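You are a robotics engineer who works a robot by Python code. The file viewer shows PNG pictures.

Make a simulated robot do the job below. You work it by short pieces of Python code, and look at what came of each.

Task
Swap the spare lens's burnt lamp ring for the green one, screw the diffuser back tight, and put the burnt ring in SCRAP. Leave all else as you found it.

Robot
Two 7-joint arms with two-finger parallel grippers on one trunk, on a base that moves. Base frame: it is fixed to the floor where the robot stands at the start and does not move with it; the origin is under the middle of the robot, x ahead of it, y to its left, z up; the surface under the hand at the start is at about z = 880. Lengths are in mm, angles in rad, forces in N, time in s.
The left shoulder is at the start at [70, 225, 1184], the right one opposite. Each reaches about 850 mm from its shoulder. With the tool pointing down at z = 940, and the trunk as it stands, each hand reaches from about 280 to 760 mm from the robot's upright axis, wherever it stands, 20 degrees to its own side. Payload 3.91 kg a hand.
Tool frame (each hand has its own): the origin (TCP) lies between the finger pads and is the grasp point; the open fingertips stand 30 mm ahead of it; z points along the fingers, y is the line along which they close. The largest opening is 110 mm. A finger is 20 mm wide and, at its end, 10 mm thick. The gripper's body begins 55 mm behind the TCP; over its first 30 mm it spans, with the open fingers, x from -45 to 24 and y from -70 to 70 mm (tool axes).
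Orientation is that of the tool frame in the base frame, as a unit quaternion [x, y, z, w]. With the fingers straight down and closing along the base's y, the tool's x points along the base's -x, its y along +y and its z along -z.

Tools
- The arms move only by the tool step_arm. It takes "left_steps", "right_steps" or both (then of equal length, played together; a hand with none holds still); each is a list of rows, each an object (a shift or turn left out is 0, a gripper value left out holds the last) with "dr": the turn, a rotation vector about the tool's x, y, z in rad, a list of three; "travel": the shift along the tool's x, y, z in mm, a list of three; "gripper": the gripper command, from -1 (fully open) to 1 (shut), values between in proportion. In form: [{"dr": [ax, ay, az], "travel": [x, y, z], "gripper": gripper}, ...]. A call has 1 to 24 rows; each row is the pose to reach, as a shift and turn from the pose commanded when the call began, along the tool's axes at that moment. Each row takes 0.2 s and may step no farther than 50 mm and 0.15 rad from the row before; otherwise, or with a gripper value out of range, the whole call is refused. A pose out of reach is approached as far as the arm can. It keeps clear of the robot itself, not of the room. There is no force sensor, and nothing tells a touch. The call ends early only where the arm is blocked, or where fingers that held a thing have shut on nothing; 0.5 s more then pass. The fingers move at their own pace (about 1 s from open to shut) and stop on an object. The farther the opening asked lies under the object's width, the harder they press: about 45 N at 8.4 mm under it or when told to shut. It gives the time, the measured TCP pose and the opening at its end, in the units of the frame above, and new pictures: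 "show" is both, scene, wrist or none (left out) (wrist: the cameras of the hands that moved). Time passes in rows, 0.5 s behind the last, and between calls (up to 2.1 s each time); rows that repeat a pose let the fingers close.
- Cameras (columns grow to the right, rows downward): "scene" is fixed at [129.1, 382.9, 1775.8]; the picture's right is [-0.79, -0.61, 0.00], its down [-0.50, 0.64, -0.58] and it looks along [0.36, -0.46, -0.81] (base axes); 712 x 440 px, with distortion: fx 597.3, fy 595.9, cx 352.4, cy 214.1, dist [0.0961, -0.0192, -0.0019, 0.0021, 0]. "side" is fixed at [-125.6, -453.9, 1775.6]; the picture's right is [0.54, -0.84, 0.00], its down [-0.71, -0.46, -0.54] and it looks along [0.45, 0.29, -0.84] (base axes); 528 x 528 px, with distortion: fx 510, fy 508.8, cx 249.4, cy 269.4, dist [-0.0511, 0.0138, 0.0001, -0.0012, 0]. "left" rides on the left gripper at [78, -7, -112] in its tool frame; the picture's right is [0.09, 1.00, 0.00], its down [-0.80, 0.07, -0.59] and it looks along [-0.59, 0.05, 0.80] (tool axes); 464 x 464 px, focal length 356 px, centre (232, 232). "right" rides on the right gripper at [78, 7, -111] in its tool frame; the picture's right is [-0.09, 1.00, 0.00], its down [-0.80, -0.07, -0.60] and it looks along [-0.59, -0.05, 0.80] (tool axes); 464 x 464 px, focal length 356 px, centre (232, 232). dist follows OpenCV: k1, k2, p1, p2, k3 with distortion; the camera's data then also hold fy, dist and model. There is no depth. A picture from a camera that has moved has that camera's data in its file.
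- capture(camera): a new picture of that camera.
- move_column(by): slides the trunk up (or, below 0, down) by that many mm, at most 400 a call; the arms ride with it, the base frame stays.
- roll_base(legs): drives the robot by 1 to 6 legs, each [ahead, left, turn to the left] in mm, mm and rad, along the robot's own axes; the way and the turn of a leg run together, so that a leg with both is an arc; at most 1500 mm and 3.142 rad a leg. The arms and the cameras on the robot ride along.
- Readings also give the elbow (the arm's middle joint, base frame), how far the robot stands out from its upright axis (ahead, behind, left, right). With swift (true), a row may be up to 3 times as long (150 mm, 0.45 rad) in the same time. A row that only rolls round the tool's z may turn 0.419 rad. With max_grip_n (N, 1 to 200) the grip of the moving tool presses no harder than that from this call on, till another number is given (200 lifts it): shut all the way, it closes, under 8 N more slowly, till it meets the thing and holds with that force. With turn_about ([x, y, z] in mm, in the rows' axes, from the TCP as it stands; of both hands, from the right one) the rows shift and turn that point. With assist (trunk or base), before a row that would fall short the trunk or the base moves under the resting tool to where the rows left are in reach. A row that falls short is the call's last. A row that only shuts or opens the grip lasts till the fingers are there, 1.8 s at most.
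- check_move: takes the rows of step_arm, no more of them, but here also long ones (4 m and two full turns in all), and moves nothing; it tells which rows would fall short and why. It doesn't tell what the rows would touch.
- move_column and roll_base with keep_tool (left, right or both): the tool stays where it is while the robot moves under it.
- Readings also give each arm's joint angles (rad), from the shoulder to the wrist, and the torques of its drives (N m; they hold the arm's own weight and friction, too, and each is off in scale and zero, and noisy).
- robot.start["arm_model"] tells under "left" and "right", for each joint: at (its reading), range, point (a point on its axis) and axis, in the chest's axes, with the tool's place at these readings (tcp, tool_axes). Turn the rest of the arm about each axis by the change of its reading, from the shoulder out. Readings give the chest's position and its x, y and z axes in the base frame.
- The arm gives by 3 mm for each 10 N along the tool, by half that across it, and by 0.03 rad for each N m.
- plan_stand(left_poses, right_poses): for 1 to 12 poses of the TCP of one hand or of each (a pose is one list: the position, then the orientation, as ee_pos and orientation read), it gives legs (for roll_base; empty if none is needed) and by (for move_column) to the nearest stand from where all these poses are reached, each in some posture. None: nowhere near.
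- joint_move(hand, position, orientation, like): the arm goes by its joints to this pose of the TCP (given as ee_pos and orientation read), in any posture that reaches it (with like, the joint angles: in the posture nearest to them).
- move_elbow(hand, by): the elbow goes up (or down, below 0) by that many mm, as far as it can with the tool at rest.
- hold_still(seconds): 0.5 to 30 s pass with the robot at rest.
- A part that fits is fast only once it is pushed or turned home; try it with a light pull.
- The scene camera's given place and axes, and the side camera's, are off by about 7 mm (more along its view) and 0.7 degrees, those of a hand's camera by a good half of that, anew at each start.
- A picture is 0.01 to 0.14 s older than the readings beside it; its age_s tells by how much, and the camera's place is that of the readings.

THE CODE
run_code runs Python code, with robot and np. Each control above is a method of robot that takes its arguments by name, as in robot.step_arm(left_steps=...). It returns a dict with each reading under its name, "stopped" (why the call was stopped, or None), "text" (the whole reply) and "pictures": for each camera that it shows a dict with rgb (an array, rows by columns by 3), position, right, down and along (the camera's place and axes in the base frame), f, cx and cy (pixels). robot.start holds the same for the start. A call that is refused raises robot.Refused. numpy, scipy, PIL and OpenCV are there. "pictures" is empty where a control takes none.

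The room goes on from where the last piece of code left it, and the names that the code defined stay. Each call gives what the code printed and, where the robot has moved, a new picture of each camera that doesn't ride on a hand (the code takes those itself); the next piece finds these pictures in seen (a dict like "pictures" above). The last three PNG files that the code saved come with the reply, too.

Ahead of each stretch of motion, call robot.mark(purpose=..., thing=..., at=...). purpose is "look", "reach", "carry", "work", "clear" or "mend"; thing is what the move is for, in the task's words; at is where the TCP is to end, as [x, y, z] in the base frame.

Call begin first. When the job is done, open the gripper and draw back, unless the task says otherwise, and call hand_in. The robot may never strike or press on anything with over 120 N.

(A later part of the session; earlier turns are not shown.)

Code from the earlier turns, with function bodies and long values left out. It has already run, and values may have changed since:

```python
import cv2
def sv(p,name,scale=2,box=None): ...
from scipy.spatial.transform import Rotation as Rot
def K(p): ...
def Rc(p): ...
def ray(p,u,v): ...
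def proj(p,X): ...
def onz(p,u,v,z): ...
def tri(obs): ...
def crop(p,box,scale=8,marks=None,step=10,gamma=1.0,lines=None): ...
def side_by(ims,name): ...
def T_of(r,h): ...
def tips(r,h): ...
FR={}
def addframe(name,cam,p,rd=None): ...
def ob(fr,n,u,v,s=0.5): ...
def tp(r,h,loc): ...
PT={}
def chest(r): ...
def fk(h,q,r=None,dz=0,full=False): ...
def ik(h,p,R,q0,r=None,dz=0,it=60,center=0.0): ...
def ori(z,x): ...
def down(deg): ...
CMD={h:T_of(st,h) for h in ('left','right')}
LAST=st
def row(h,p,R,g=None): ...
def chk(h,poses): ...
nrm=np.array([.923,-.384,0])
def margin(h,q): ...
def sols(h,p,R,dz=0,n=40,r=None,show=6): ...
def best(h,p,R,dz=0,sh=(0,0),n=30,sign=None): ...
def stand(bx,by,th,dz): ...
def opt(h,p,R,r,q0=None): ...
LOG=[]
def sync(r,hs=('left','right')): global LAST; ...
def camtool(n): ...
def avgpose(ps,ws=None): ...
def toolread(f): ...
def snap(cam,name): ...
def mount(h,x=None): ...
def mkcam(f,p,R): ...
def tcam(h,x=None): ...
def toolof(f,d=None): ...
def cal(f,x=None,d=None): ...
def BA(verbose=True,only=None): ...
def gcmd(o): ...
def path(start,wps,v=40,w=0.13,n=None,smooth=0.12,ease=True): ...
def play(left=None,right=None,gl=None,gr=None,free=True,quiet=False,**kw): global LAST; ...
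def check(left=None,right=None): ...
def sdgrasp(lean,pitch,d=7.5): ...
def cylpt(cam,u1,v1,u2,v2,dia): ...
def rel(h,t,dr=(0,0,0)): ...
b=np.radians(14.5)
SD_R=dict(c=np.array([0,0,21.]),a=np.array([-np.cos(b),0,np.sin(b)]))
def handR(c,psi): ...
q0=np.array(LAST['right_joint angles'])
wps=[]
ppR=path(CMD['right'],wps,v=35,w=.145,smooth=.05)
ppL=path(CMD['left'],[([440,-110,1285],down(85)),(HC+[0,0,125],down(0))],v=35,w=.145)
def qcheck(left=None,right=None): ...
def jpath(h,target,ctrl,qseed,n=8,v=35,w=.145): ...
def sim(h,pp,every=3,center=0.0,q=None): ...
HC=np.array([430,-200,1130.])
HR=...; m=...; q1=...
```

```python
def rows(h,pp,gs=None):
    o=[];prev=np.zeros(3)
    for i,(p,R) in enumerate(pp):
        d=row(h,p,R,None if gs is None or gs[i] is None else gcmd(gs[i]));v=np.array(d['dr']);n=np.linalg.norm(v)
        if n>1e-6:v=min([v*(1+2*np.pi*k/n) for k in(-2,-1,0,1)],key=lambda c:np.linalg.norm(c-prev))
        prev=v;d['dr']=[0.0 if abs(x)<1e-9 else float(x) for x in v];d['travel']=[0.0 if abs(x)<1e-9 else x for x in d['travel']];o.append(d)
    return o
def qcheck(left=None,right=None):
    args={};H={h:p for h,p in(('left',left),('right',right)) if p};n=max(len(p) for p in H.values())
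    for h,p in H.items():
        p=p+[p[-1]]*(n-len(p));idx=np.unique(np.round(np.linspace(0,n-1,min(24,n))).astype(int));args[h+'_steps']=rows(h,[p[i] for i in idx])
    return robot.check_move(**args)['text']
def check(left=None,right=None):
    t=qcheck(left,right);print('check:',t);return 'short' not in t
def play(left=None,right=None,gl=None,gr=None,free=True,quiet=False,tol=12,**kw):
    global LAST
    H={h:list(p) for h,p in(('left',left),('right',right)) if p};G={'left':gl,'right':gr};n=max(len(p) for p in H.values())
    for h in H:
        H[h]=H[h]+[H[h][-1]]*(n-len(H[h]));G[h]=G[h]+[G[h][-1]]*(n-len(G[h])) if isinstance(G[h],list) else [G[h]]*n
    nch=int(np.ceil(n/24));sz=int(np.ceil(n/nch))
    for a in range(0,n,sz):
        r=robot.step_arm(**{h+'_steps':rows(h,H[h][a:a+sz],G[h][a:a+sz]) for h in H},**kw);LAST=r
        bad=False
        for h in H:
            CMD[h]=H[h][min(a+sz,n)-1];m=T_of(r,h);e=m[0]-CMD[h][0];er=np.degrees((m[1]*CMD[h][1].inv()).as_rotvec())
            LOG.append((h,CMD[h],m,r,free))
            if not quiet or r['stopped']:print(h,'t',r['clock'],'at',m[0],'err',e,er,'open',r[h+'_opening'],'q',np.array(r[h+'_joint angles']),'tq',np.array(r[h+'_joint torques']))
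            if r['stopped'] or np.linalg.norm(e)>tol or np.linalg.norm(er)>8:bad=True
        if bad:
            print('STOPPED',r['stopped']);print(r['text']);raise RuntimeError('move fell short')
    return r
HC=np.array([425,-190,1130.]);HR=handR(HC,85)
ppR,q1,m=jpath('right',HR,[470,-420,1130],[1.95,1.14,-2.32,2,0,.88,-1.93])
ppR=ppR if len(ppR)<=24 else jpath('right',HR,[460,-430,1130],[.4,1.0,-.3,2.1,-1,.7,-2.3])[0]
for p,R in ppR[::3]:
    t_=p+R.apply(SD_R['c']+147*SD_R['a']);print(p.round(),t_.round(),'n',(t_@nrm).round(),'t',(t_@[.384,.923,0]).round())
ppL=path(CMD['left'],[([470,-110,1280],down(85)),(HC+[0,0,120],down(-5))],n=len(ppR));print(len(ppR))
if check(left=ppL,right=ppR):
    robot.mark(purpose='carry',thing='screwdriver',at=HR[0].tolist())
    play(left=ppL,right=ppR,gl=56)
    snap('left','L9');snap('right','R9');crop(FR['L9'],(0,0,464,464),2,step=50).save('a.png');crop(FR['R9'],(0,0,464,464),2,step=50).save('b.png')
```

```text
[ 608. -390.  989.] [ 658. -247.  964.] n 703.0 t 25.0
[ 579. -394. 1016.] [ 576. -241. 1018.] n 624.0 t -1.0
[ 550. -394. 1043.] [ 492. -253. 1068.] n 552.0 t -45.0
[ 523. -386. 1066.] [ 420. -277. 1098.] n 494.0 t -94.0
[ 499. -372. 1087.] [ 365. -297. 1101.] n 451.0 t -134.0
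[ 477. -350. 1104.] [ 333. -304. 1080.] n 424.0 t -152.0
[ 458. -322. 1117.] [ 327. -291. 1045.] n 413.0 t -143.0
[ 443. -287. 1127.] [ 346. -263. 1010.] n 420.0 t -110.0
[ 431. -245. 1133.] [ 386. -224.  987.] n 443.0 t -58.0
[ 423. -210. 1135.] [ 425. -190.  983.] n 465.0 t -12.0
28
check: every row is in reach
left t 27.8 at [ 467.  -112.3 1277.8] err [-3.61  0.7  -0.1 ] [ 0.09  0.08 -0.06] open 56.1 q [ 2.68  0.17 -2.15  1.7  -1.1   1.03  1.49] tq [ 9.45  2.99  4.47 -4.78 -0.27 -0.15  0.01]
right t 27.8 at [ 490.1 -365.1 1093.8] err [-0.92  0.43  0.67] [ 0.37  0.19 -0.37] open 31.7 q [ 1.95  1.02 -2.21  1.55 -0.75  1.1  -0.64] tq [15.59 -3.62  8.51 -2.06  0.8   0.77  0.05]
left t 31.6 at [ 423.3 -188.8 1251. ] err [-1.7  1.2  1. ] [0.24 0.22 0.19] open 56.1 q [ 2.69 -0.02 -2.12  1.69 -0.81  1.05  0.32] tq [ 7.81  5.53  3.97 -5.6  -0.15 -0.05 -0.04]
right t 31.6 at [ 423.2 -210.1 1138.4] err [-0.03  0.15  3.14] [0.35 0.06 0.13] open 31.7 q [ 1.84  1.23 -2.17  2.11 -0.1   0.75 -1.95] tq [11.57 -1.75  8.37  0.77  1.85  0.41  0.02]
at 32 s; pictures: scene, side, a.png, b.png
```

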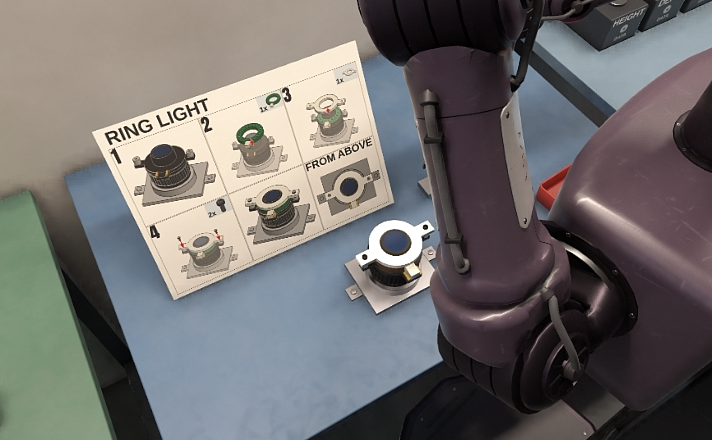

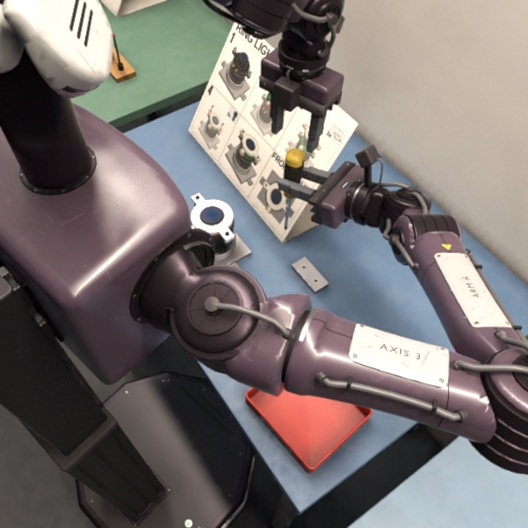

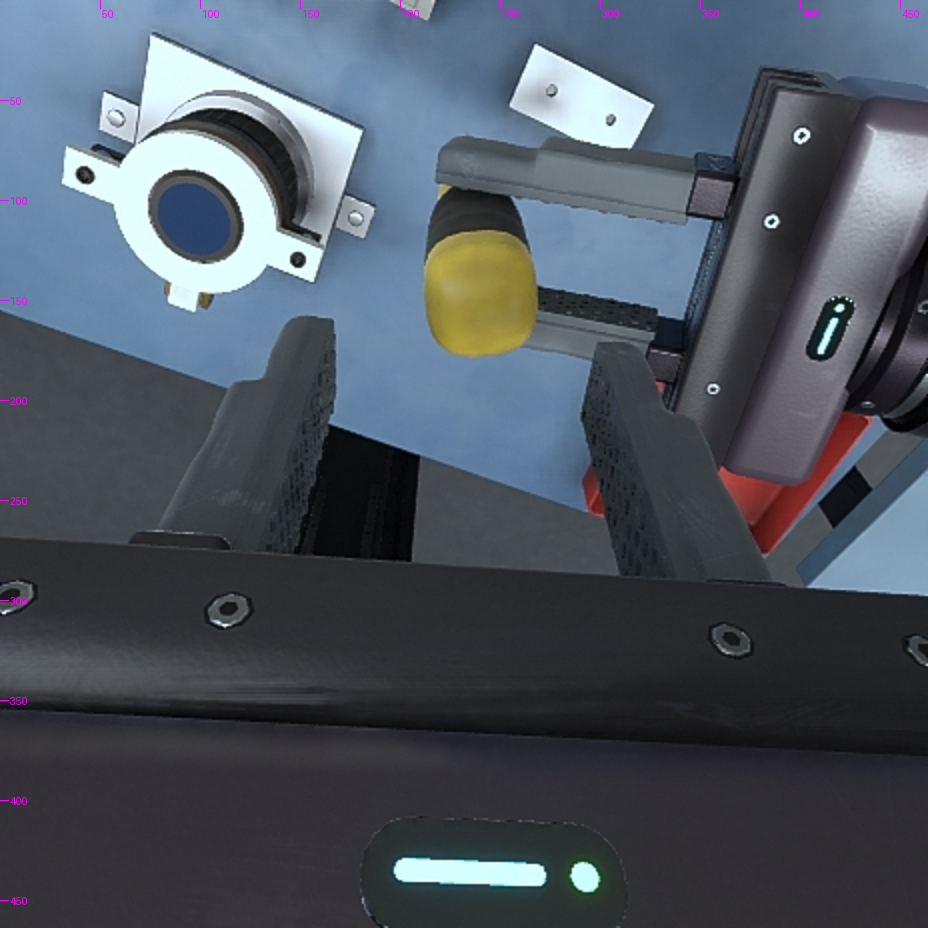

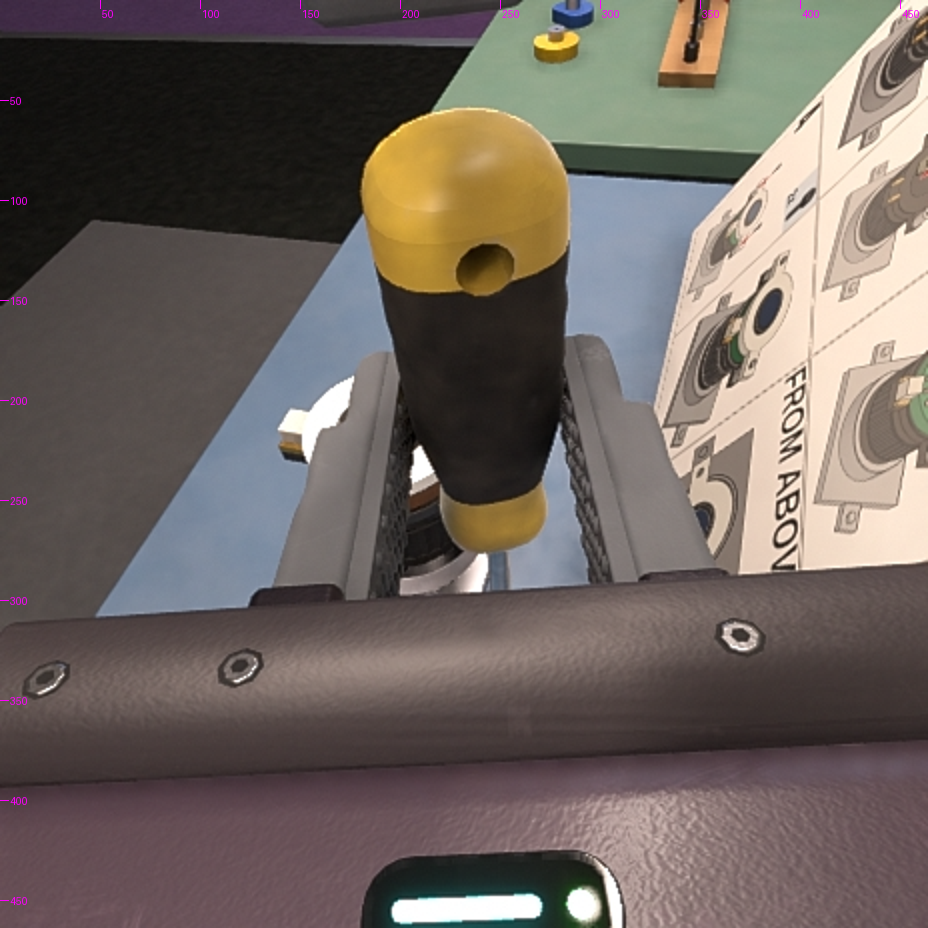

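```python
snap('side','D9');snap('scene','S9')
crop(FR['L9'],(200,10,340,190),6).save('a.png');crop(FR['L9'],(20,10,200,165),6).save('b.png');crop(FR['D9'],(265,120,335,245),8).save('c.png')
```

```text
at 32 s; pictures: a.png, b.png, c.png
```

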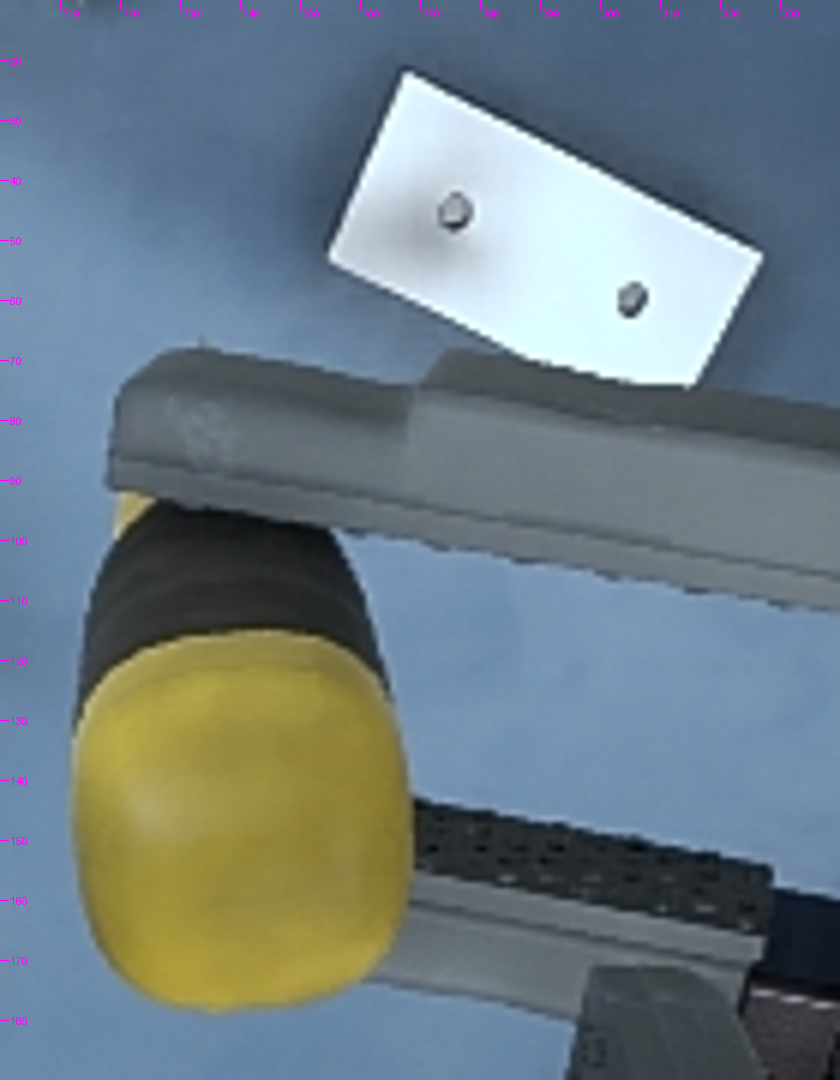

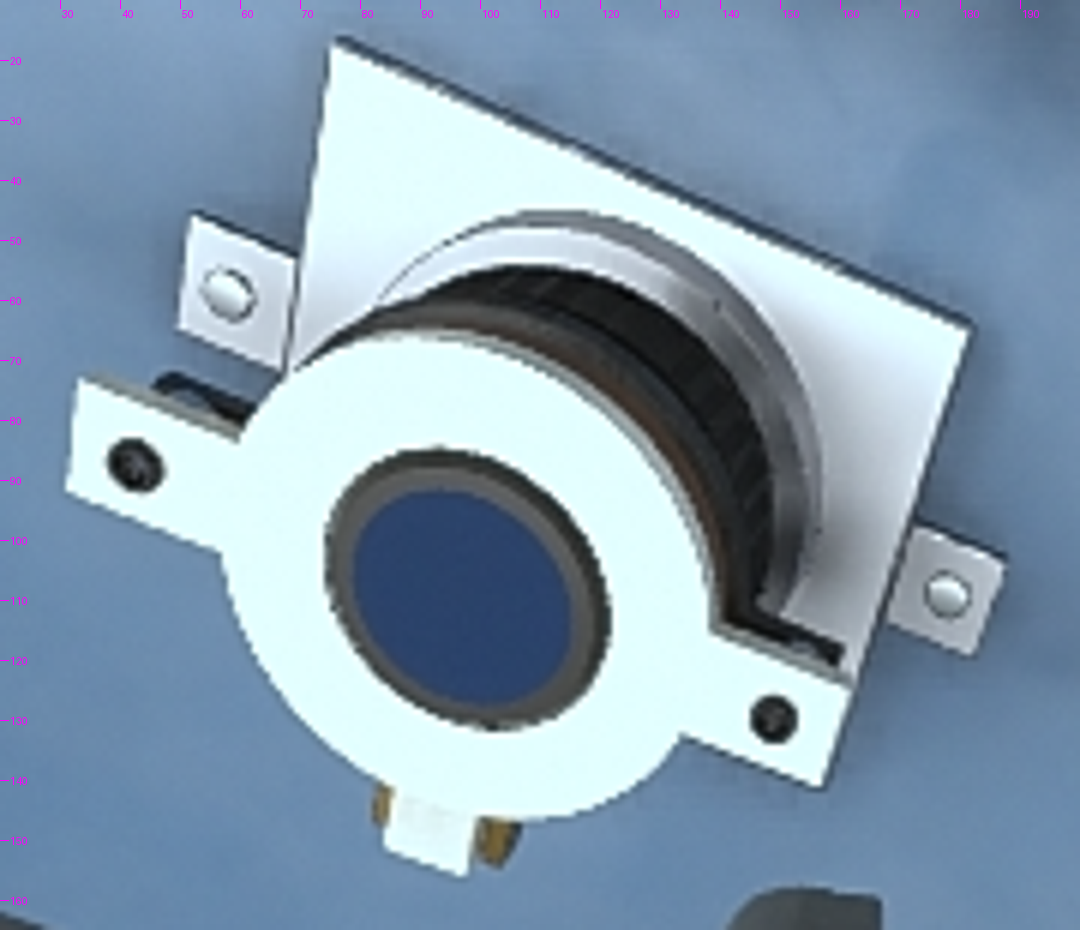

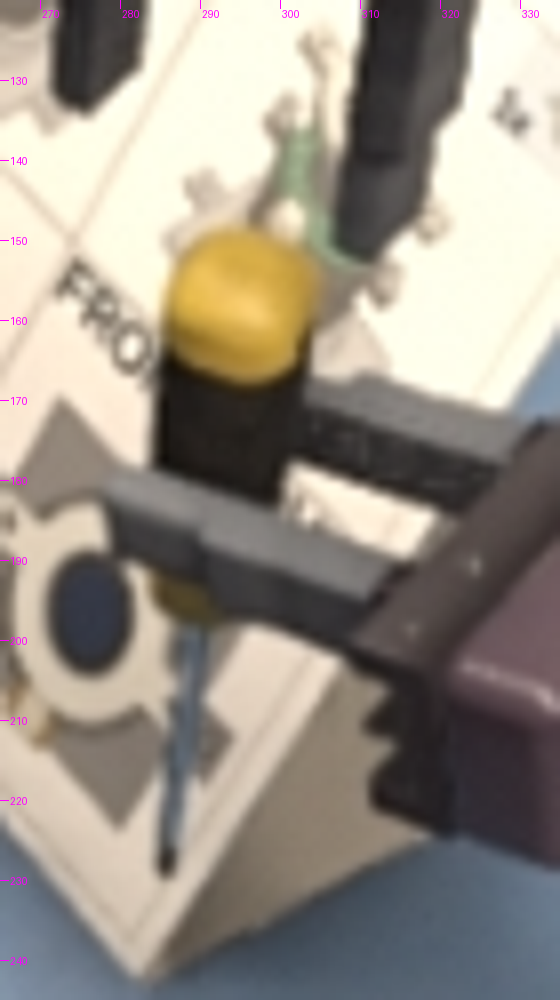

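```python
ob('L9','h2',275.8,45);ob('L9','h1',305.4,59.8);ob('L9','b3',267.6,21.6);ob('L9','b2',327.3,52.8);ob('L9','b4',254.5,53)
ob('L9','sL',42.6,87.5);ob('L9','sR',149,129.9);ob('L9','lens',97.2,109.6,.8)
ob('L9','hoTip',233.7,66.3,.8);ob('D9','hoTip',285.7,229.7,.8)
ob('L9','hoCap',240.2,147.5,1);ob('D9','hoCap',294.8,157.7,.7);ob('R9','hoCap',233,101,3)
ob('R9','cL',345.5,116,1)
ob('L9','tab',91.8,148.5,1)
BA(only=['h1','h2','sL','sR','lens','hoTip','hoCap','tab','cL'])
for n in('L9','R9'):
    p,R=toolof(n);print(n,FR[n]['d'],'cmd err',p-CMD[FR[n]['cam']][0],np.degrees((R*CMD[FR[n]['cam']][1].inv()).as_rotvec()));print(R.inv().apply(np.array([PT['hoCap'],PT['hoTip']])-p))
tc=tcam('right')
def edges(f,v,u0,u1,ch=None):
    a=np.asarray(FR[f]['rgb'],float)[int(v),u0:u1];g=np.linalg.norm(np.diff(a,axis=0),axis=1);i=g.argmax();w=g[max(i-1,0):i+2];return u0+1+np.sum(w*np.arange(max(i-1,0),max(i-1,0)+len(w)))/w.sum()
for v,(a,b,c,d),zz in [(100,(170,195,275,295),9),(160,(183,200,275,290),16),(255,(214,226,268,280),29),(285,(236,245,250,260),36)]:
    ul,ur=edges('R8',v,a,b),edges('R8',v,c,d);o,w=ray(tc,(ul+ur)/2,v+.5);print(v,ul,ur,o+w*(zz-o[2])/w[2])
```

```text
scene [ 4.28  4.18 -1.88] [-0.8  -0.35  0.31] sd [2.82 3.12 2.56] [0.18 0.16 0.13]
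side [ 3.77 -2.25 -0.52] [ 0.32  0.2  -0.34] sd [3.06 3.18 2.57] [0.17 0.16 0.13]
left [-0.28 -0.21  2.9 ] [ 0.02  0.23 -0.14] sd [0.62 0.56 0.68] [0.16 0.17 0.15]
right [-3.9  -3.3   1.84] [-0.1  -0.24  0.22] sd [0.49 0.48 0.65] [0.13 0.12 0.15]
cL [634.4  213.19 883.57] [1.35 1.16 1.7 ] [('S0', [0.2, 0.1]), ('L0', [0.1, 0.1]), ('D0', [-0.0, -0.0]), ('L1', [-0.1, 0.1]), ('R9', [0.3, 0.7])]
h1 [ 412.31 -278.12  890.  ] [0.68 0.88 1.86] [('S0', [0.1, 0.1]), ('R0', [-0.0, 0.0]), ('R1', [0.0, 0.1]), ('L9', [-0.1, 0.0])]
h2 [ 427.9  -241.2   889.99] [0.67 0.8  1.8 ] [('S0', [0.0, 0.2]), ('R0', [-0.0, 0.0]), ('R1', [0.1, 0.2]), ('L9', [0.1, 0.1])]
hoCap [ 424.71 -193.93 1182.19] [0.69 0.76 1.07] [('L9', [-0.2, 0.1]), ('D9', [0.2, -0.3]), ('R9', [-0.3, 1.3])]
hoTip [ 424.18 -191.11  986.63] [0.86 0.91 2.4 ] [('L9', [0.1, -0.0]), ('D9', [-0.1, -0.0])]
lens [378.62 -47.02 980.44] [0.74 0.9  1.69] [('S0', [-0.0, 0.5]), ('D0', [-0.4, 0.5]), ('R0', [-0.1, 0.8]), ('L9', [0.1, 0.4])]
sL [400.8    4.17 979.97] [0.75 0.79 1.28] [('S0', [-0.2, -0.1]), ('D0', [0.0, 0.1]), ('L9', [-0.0, 0.1])]
sR [357.47 -99.01 980.01] [0.59 0.66 1.22] [('S0', [0.1, -0.1]), ('D0', [0.1, 0.1]), ('R0', [0.1, -0.0]), ('L9', [0.0, -0.1])]
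tab [331.96 -27.58 970.89] [0.84 0.88 1.45] [('S0', [0.3, 0.1]), ('D0', [-0.1, -0.2]), ('L9', [-0.1, -0.7])]
cost 28.995308140417908 124
L9 [ 0.08  0.2  -0.07  0.   -0.    0.  ] cmd err [-0.84  0.51  0.83] [0.25 0.19 0.21]
[[  1.17   4.66  68.62]
 [  1.11   2.69 264.19]]
R9 [-0.04 -0.25 -0.37 -0.    0.   -0.  ] cmd err [-0.14  0.16  3.15] [0.24 0.06 0.03]
[[  46.43    0.16    4.95]
 [-142.42   -0.33   55.81]]
100 181.16940560757502 284.8404088186175 [45.79  0.2   9.  ]
160 193.12899366322313 282.70282362976184 [21.53 -0.16 16.  ]
255 220.89664346505828 273.8687040643073 [-36.73  -0.09  29.  ]
285 243.88101983921285 252.2870941061458 [-64.95  -1.36  36.  ]
at 32 s; pictures: none, as the robot has not moved
```

```python
tg=rel('left',[1.15,4.6,72],[0.01,0,-np.radians(4)])
pp=path(CMD['left'],[rel('left',[1.15,4.6,22],[0.01,0,-np.radians(4)]),tg],v=18)
if check(left=pp):
    robot.mark(purpose='reach',thing='screwdriver',at=tg[0].tolist())
    play(left=pp,gl=44)
    snap('left','L10');snap('right','R10');snap('side','D10');crop(FR['L10'],(0,0,464,464),2,step=50).save('a.png');crop(FR['R10'],(140,0,340,240),4).save('b.png')
```

```text
check: every row is in reach
left t 33.1 at [ 422.  -192.6 1177.3] err [-3.74  2.08 -0.7 ] [0.12 0.14 0.2 ] open 43.6 q [ 2.54 -0.04 -2.11  1.76 -0.81  0.85  0.44] tq [ 8.53  6.24  5.02 -4.64 -0.14 -0.17  0.03]
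at 33 s; pictures: scene, side, a.png, b.png
```

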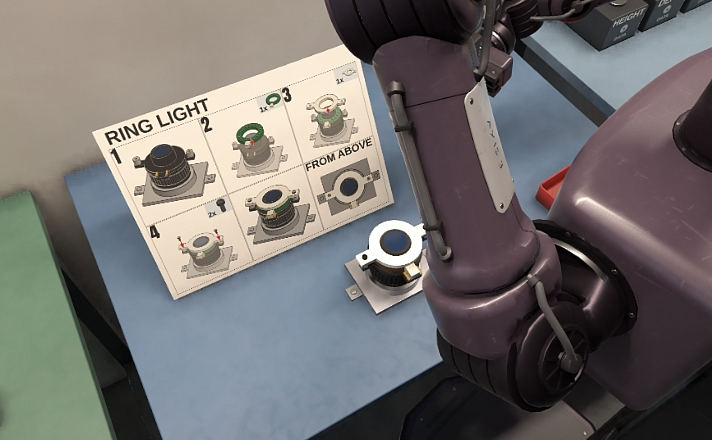

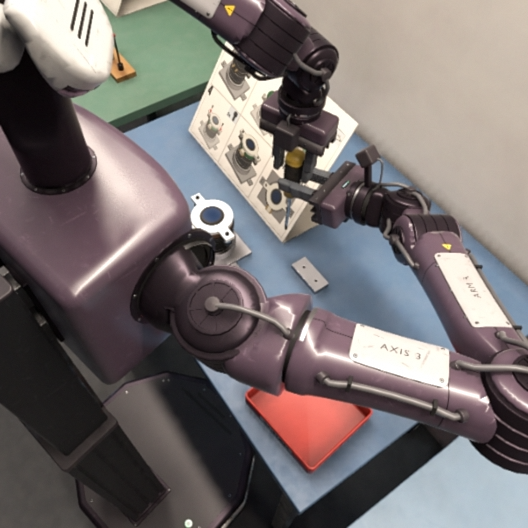

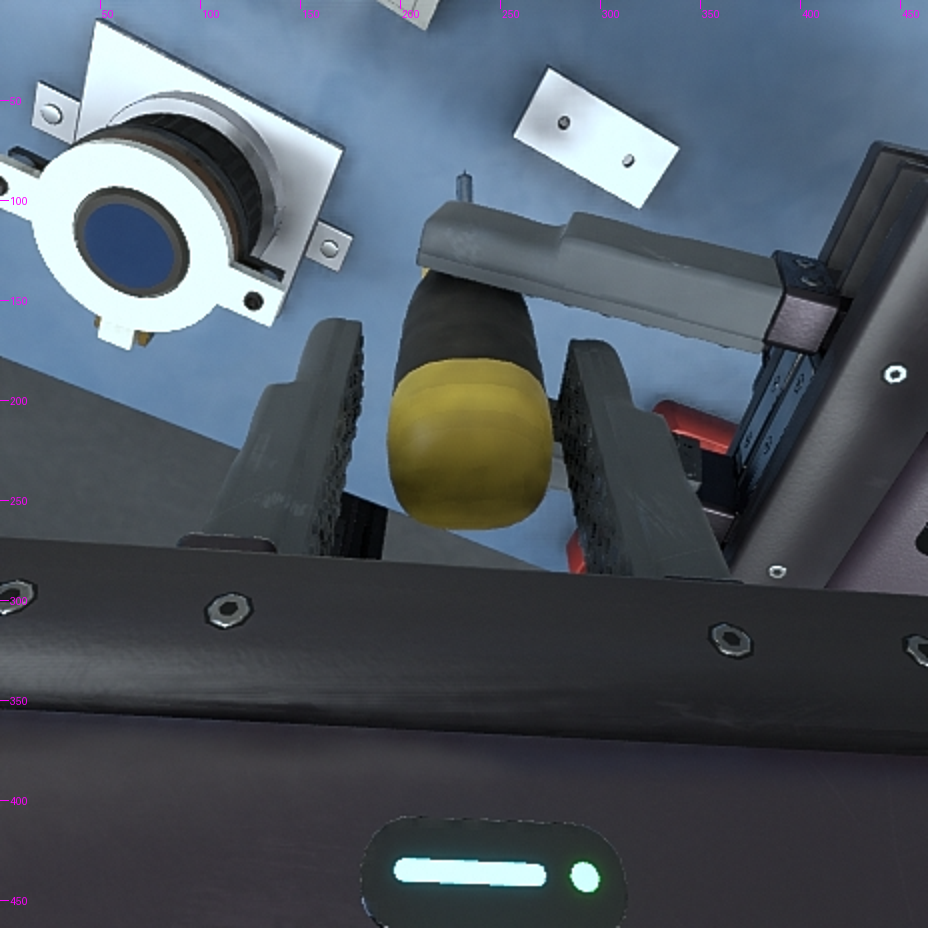

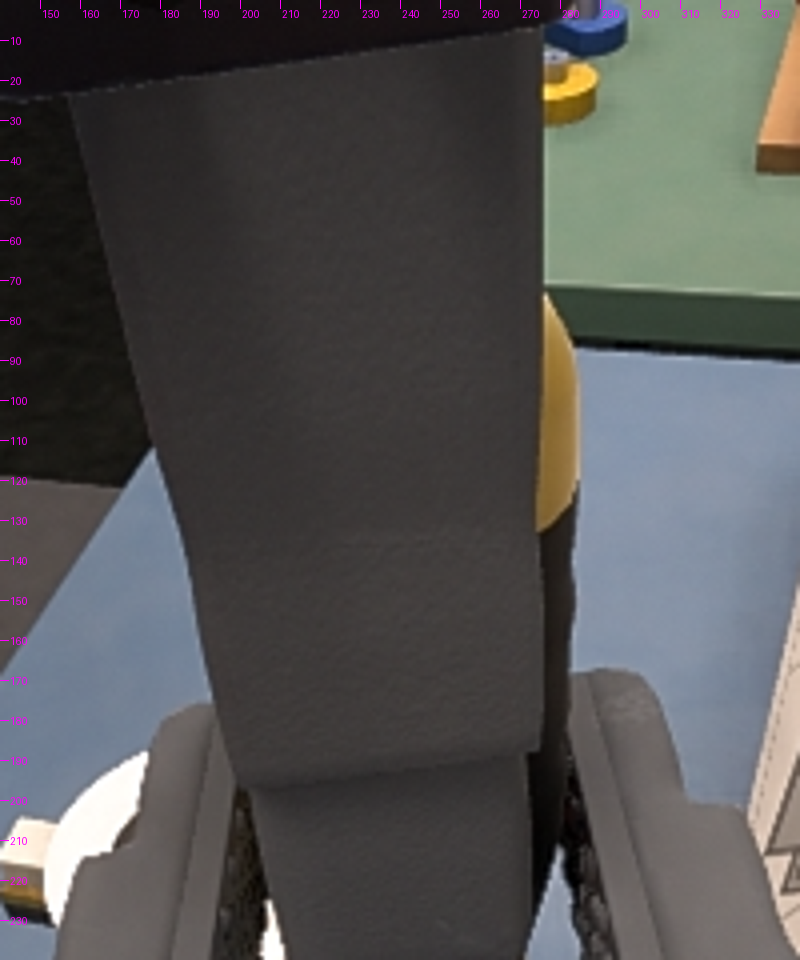

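```python
def blob(f,u,v,r=7,dark=True,frac=.5):
    """centroid of a dark (or bright) round spot with holes filled"""
    from scipy import ndimage as ni
    a=np.asarray(FR[f]['rgb'],float).mean(2);k=6
    u0,v0=max(int(u-r),0),max(int(v-r),0);s=a[v0:int(v+r)+1,u0:int(u+r)+1];s=cv2.resize(s,None,fx=k,fy=k,interpolation=cv2.INTER_CUBIC)
    if not dark:s=255-s
    bg=np.median(np.r_[s[0],s[-1],s[:,0],s[:,-1]]);th=bg*frac+np.percentile(s,4)*(1-frac)
    m=ni.binary_fill_holes(s<th);lab,n=ni.label(m);c=lab[int((v-v0)*k),int((u-u0)*k)] or 1+np.argmax(np.bincount(lab.ravel())[1:])
    y,x=np.nonzero(lab==c);return u0+(x.mean()+.5)/k,v0+(y.mean()+.5)/k,2*np.sqrt(len(x)/np.pi)/k
print(blob('L10',127,150,8),blob('L9',149,130,7),blob('L9',42.6,87.5,7))
ob('L10','sR',*blob('L10',127,150,8)[:2]);ob('L10','h2',282,61.3);ob('L10','h1',314.3,80.2);ob('L10','b3',274.4,33.3,.8);ob('L10','b2',339.8,74,.8);ob('L10','b1',320,104.3,.8);ob('L10','b4',256.6,66.8,.8)
ob('L10','hoTip',231.9,85,.8);ob('L10','hoCap',235,222.5,1.5)
BA(only=['h1','h2','sL','sR','hoTip','hoCap'])
for n in('L9','L10'):
    p,R=toolof(n);print(n,FR[n]['d'],'cmd err',p-FR[n]['cmd']['left'][0],np.degrees((R*FR[n]['cmd']['left'][1].inv()).as_rotvec()));print(R.inv().apply(np.array([PT['hoCap'],PT['hoTip']])-p))
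p,R=toolof('L10');g=cal('R9')
print([(z,proj(g,p+R.apply([[-10,y,z],[10,y,z]]))) for y,z in [(37,9),(37,-5),(32,12)]])
print(toolof('R10')[0]-toolof('R9')[0])
crop(FR['L10'],(190,70,290,280),5).save('a.png');crop(FR['R10'],(140,100,340,310),4,gamma=.7).save('b.png')
```

```text
(np.float64(126.79380175983437), np.float64(150.60662525879917), np.float64(9.545017704479505)) (np.float64(148.998823640128), np.float64(129.90942028985506), np.float64(7.914310585764479)) (np.float64(42.61076313894888), np.float64(87.63264938804896), np.float64(9.048556585417217))
scene [ 4.19  4.3  -1.89] [-0.8  -0.35  0.3 ] sd [2.78 3.06 2.54] [0.18 0.15 0.13]
side [ 4.12 -1.98 -0.58] [ 0.33  0.19 -0.35] sd [2.98 3.17 2.55] [0.17 0.16 0.13]
left [-0.34 -0.12  2.8 ] [ 0.04  0.24 -0.15] sd [0.6  0.54 0.67] [0.16 0.16 0.14]
right [-3.85 -3.27  1.88] [-0.09 -0.25  0.21] sd [0.49 0.47 0.64] [0.13 0.12 0.15]
h1 [ 412.3  -278.23  890.12] [0.62 0.81 1.73] [('S0', [0.2, 0.0]), ('R0', [-0.0, -0.0]), ('R1', [0.0, 0.1]), ('L9', [-0.1, 0.1]), ('L10', [-0.0, -0.1])]
h2 [ 427.81 -241.32  890.29] [0.61 0.73 1.7 ] [('S0', [0.1, 0.1]), ('R0', [-0.0, -0.0]), ('R1', [0.1, 0.1]), ('L9', [0.1, 0.3]), ('L10', [-0.0, -0.2])]
hoCap [ 424.96 -194.05 1181.77] [0.65 0.62 0.96] [('L9', [-0.1, -0.4]), ('D9', [0.3, -0.3]), ('R9', [0.3, 2.1]), ('L10', [-0.4, 1.0])]
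hoTip [ 424.25 -191.19  986.48] [0.74 0.69 2.26] [('L9', [0.0, -0.0]), ('D9', [-0.1, -0.0]), ('L10', [0.0, 0.0])]
sL [400.83   4.08 979.87] [0.73 0.76 1.26] [('S0', [-0.2, -0.1]), ('D0', [0.1, 0.1]), ('L9', [-0.0, 0.1])]
sR [357.46 -99.14 980.  ] [0.55 0.6  1.13] [('S0', [0.1, -0.1]), ('D0', [0.1, 0.1]), ('R0', [0.1, -0.1]), ('L9', [0.1, -0.1]), ('L10', [-0.0, -0.1])]
cost 32.84453841540913 142
L9 [ 0.2  0.1 -0.2  0.   0.   0. ] cmd err [-0.72  0.41  0.7 ] [0.24 0.22 0.2 ]
[[  1.33   4.66  68.91]
 [  1.21   2.64 264.21]]
L10 [-0.2   0.28  0.28  0.   -0.    0.  ] cmd err [-3.27  1.69  0.07] [0.16 0.02 0.18]
[[  2.5    0.97  -3.71]
 [  1.76   0.62 191.6 ]]
[(9, array([[205.05, 222.1 ],
       [276.87, 212.63]])), (-5, array([[196.51, 185.65],
       [277.3 , 174.89]])), (12, array([[205.79, 215.7 ],
       [273.82, 206.71]]))]
[0.05 0.21 0.47]
at 33 s; pictures: a.png, b.png
```

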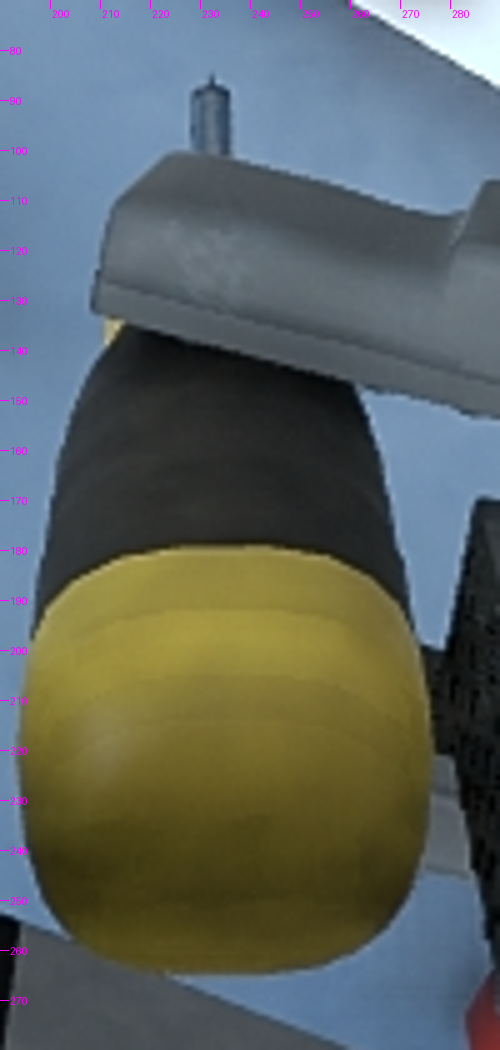

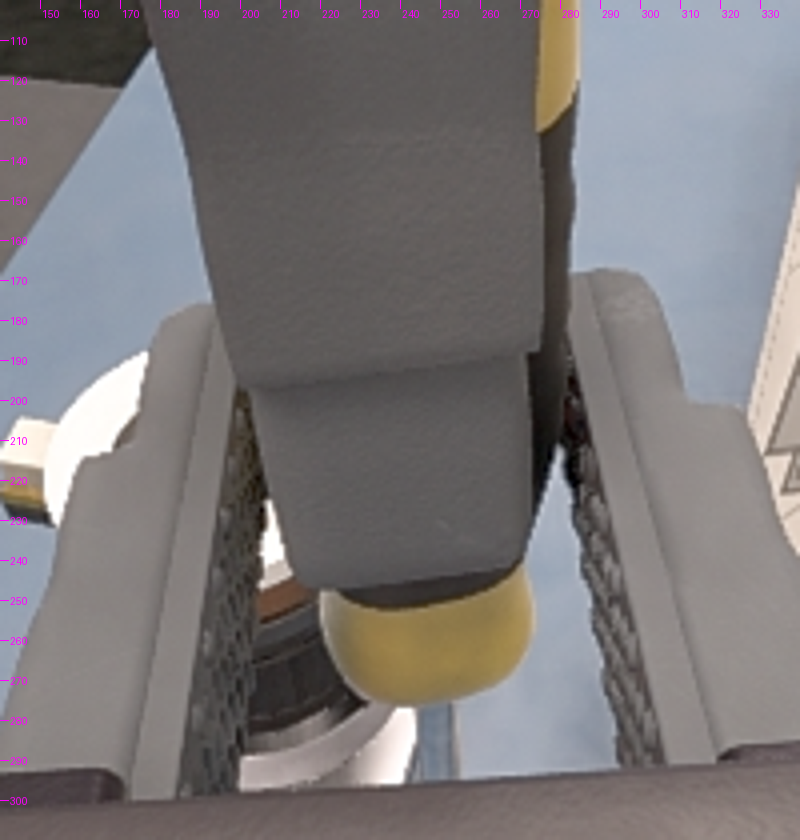

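```python
tg=rel('left',[2.8,0.9,1.0],[0,-0.003,0])
robot.mark(purpose='reach',thing='screwdriver',at=tg[0].tolist())
play(left=[tg])
snap('left','L11');snap('right','R11')
def fingerline(f):
    return [(v,round((edges(f,v,a,b)+edges(f,v,c,d))/2,1)) for v,a,b,c,d in [(55,150,200,265,300),(65,150,200,265,300)]]
print(fingerline('R10'),fingerline('R11'))
print(blob('L11',127,153,9),blob('L10',127,150,8))
side_by([crop(FR['L11'],(190,70,290,280),4),crop(FR['R11'],(140,100,340,310),4,gamma=.7)],'a.png')
```

```text
left t 33.7 at [ 426.9 -193.  1177. ] err [-1.63  2.62  0.01] [ 0.11 -0.03  0.2 ] open 43.6 q [ 2.54 -0.04 -2.12  1.75 -0.81  0.85  0.43] tq [ 8.95  5.2   4.69 -4.8  -0.19 -0.11  0.04]
[(55, np.float64(220.1)), (65, np.float64(221.5))] [(55, np.float64(238.6)), (65, np.float64(239.6))]
(np.float64(126.87228191353287), np.float64(154.9583653108212), np.float64(9.600437278206298)) (np.float64(126.79380175983437), np.float64(150.60662525879917), np.float64(9.545017704479505))
at 34 s; pictures: scene, side, a.png
```

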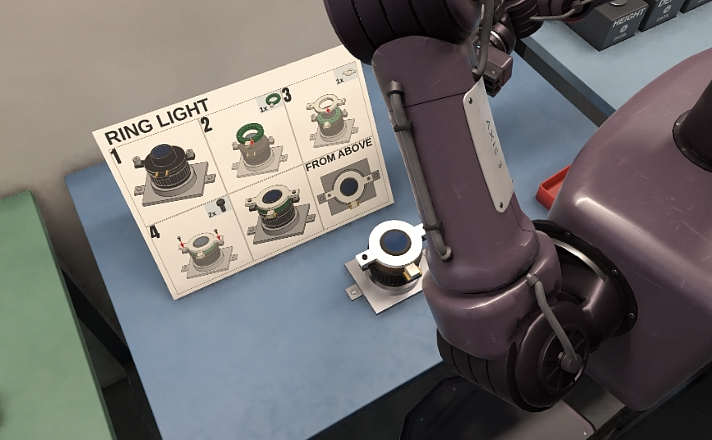

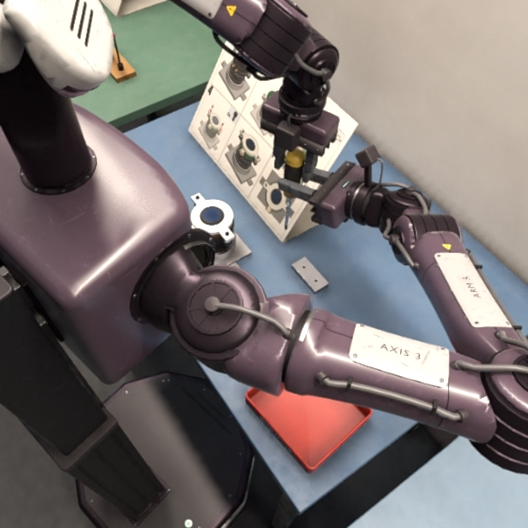

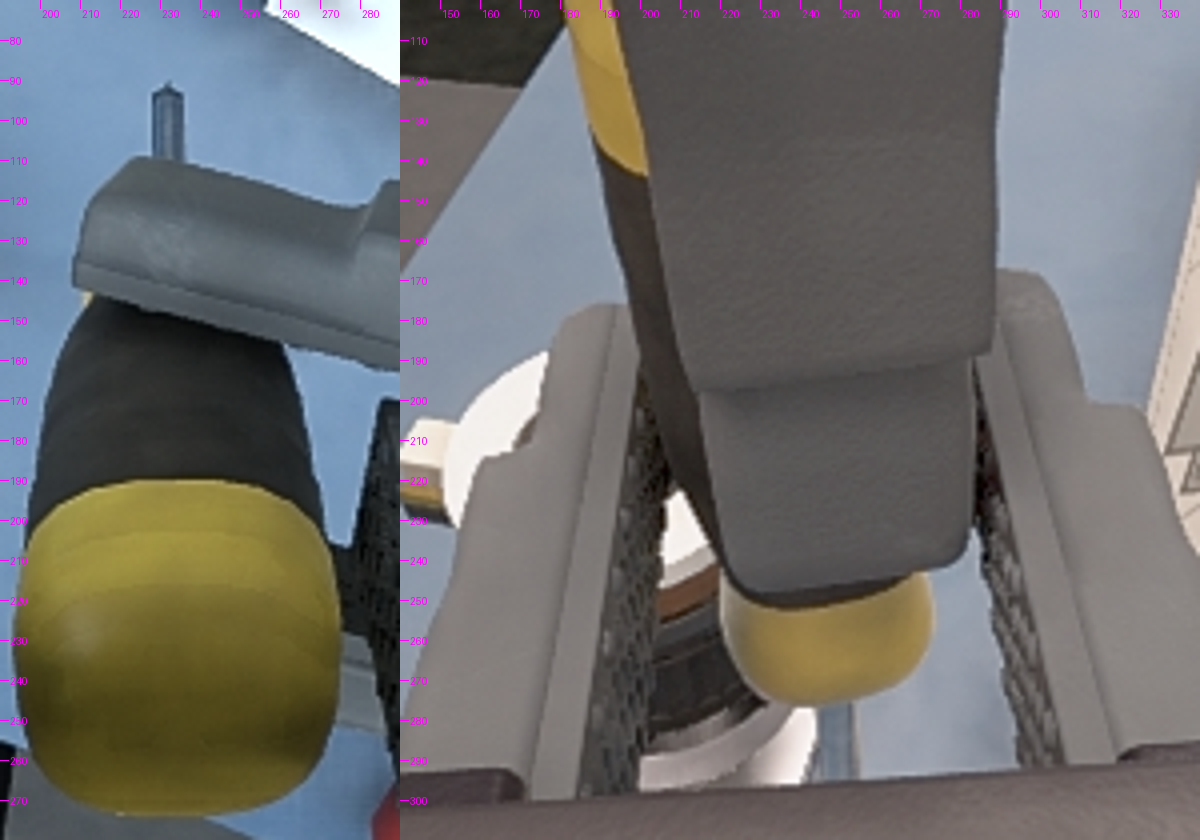

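```python
snap('left','L11b');snap('right','R11b')
print(fingerline('R11'),fingerline('R11b'),blob('L11b',127,153,9),FR['L11']['position'],FR['L11b']['position'],FR['L11']['age_s'],FR['L11b']['age_s'],FR['L10']['age_s'])
tl=tcam('left');print(proj(tl,[[0,0,191],[1,0,191],[0,1,191],[0,0,192]]))
side_by([crop(FR['L10'],(215,75,250,110),12),crop(FR['L11'],(215,75,250,110),12),crop(FR['L11b'],(215,75,250,110),12)],'a.png')
```

```text
[(55, np.float64(238.6)), (65, np.float64(239.6))] [(55, np.float64(238.6)), (65, np.float64(239.6))] (np.float64(126.86593927893738), np.float64(154.9735926628716), np.float64(9.653707118075813)) [ 505.3 -189.4 1287.7] [ 505.3 -189.4 1287.7] 0.038 0.038 0.041
[[230.97  87.41]
 [231.08  86.12]
 [232.2   87.53]
 [230.97  87.08]]
at 34 s; pictures: a.png
```

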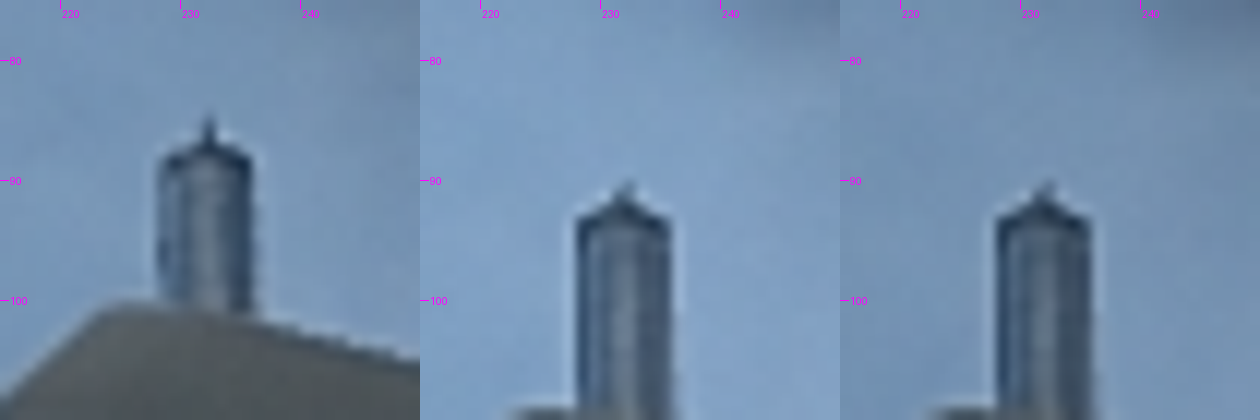

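```python
tg=rel('left',[-0.5,0.3,0],[0,-0.008,0])
play(left=[tg])
snap('left','L12');snap('right','R12')
print(fingerline('R12'),blob('L12',127,153,9))
side_by([crop(FR['L11'],(215,75,250,110),12),crop(FR['L12'],(215,75,250,110),12)],'a.png')
```

```text
left t 34.3 at [ 424.6 -193.8 1175.6] err [-3.42  2.11 -1.39] [0.23 0.19 0.19] open 43.6 q [ 2.53 -0.04 -2.12  1.74 -0.81  0.87  0.43] tq [ 9.37  5.48  4.68 -4.84 -0.25  0.03  0.05]
[(55, np.float64(239.0)), (65, np.float64(239.8))] (np.float64(126.52689137082835), np.float64(151.59476798298098), np.float64(9.416314947194124))
at 34 s; pictures: scene, side, a.png
```

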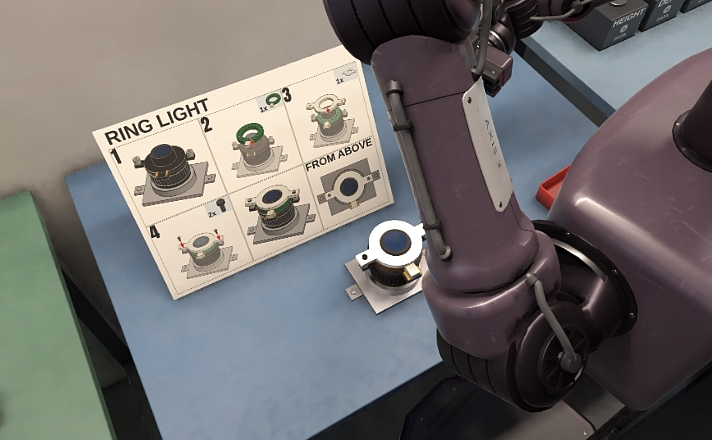

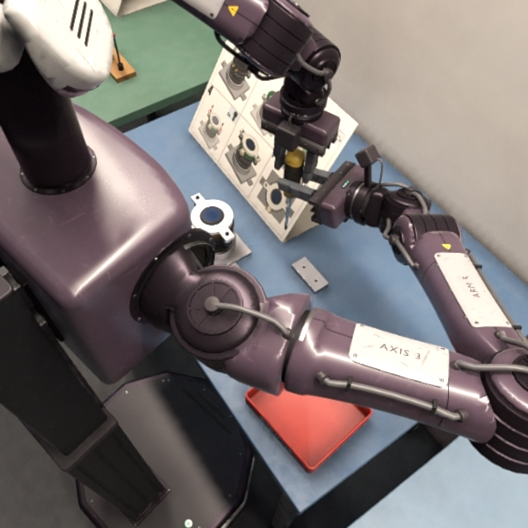

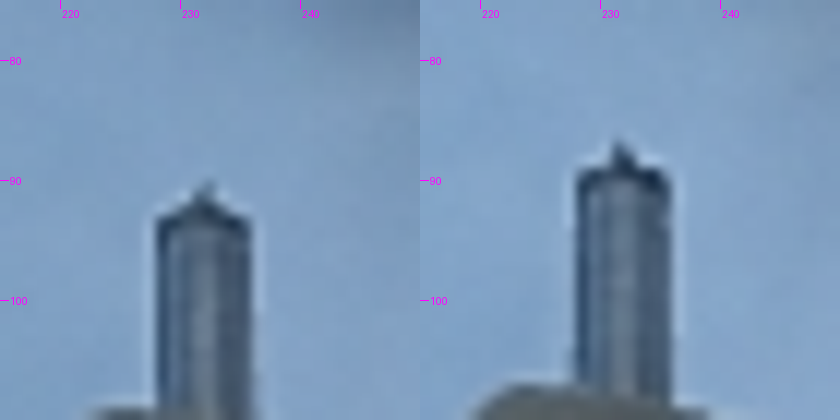

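```python
HO=dict(left=CMD['left'],right=CMD['right'],ltool=toolof('L12'),rtool=toolof('R12'),q=(LAST['left_joint angles'],LAST['right_joint angles']))
play(left=[CMD['left']],gl=0)
snap('left','L13')
tg=rel('right',[-8,0,-55])
robot.mark(purpose='clear',thing='screwdriver',at=tg[0].tolist())
pp=path(CMD['right'],[tg],v=25)
play(right=[CMD['right']]+pp,gr=[52,70])
snap('left','L14');snap('right','R14')
side_by([crop(FR[n],(190,70,280,285),4) for n in('L12','L13','L14')],'a.png');crop(FR['R14'],(0,0,464,464),2,step=50).save('b.png')
```

```text
left t 35.2 at [ 425.9 -193.8 1177.2] err [-2.12  2.11  0.21] [ 0.11 -0.03  0.31] open 28.4 q [ 2.53 -0.04 -2.12  1.75 -0.81  0.86  0.43] tq [ 9.09  6.47  5.08 -4.72 -0.15  0.05 -0.04]
right t 37.7 at [ 418.5 -262.5 1140.9] err [ 0.09  2.79 -0.38] [ 0.11 -0.19 -0.06] open 70.1 q [ 1.9   1.36 -2.18  2.06 -0.23  0.89 -2.04] tq [10.77 -2.81  8.12  0.73  1.49  0.4  -0.01]
at 38 s; pictures: scene, side, a.png, b.png
```

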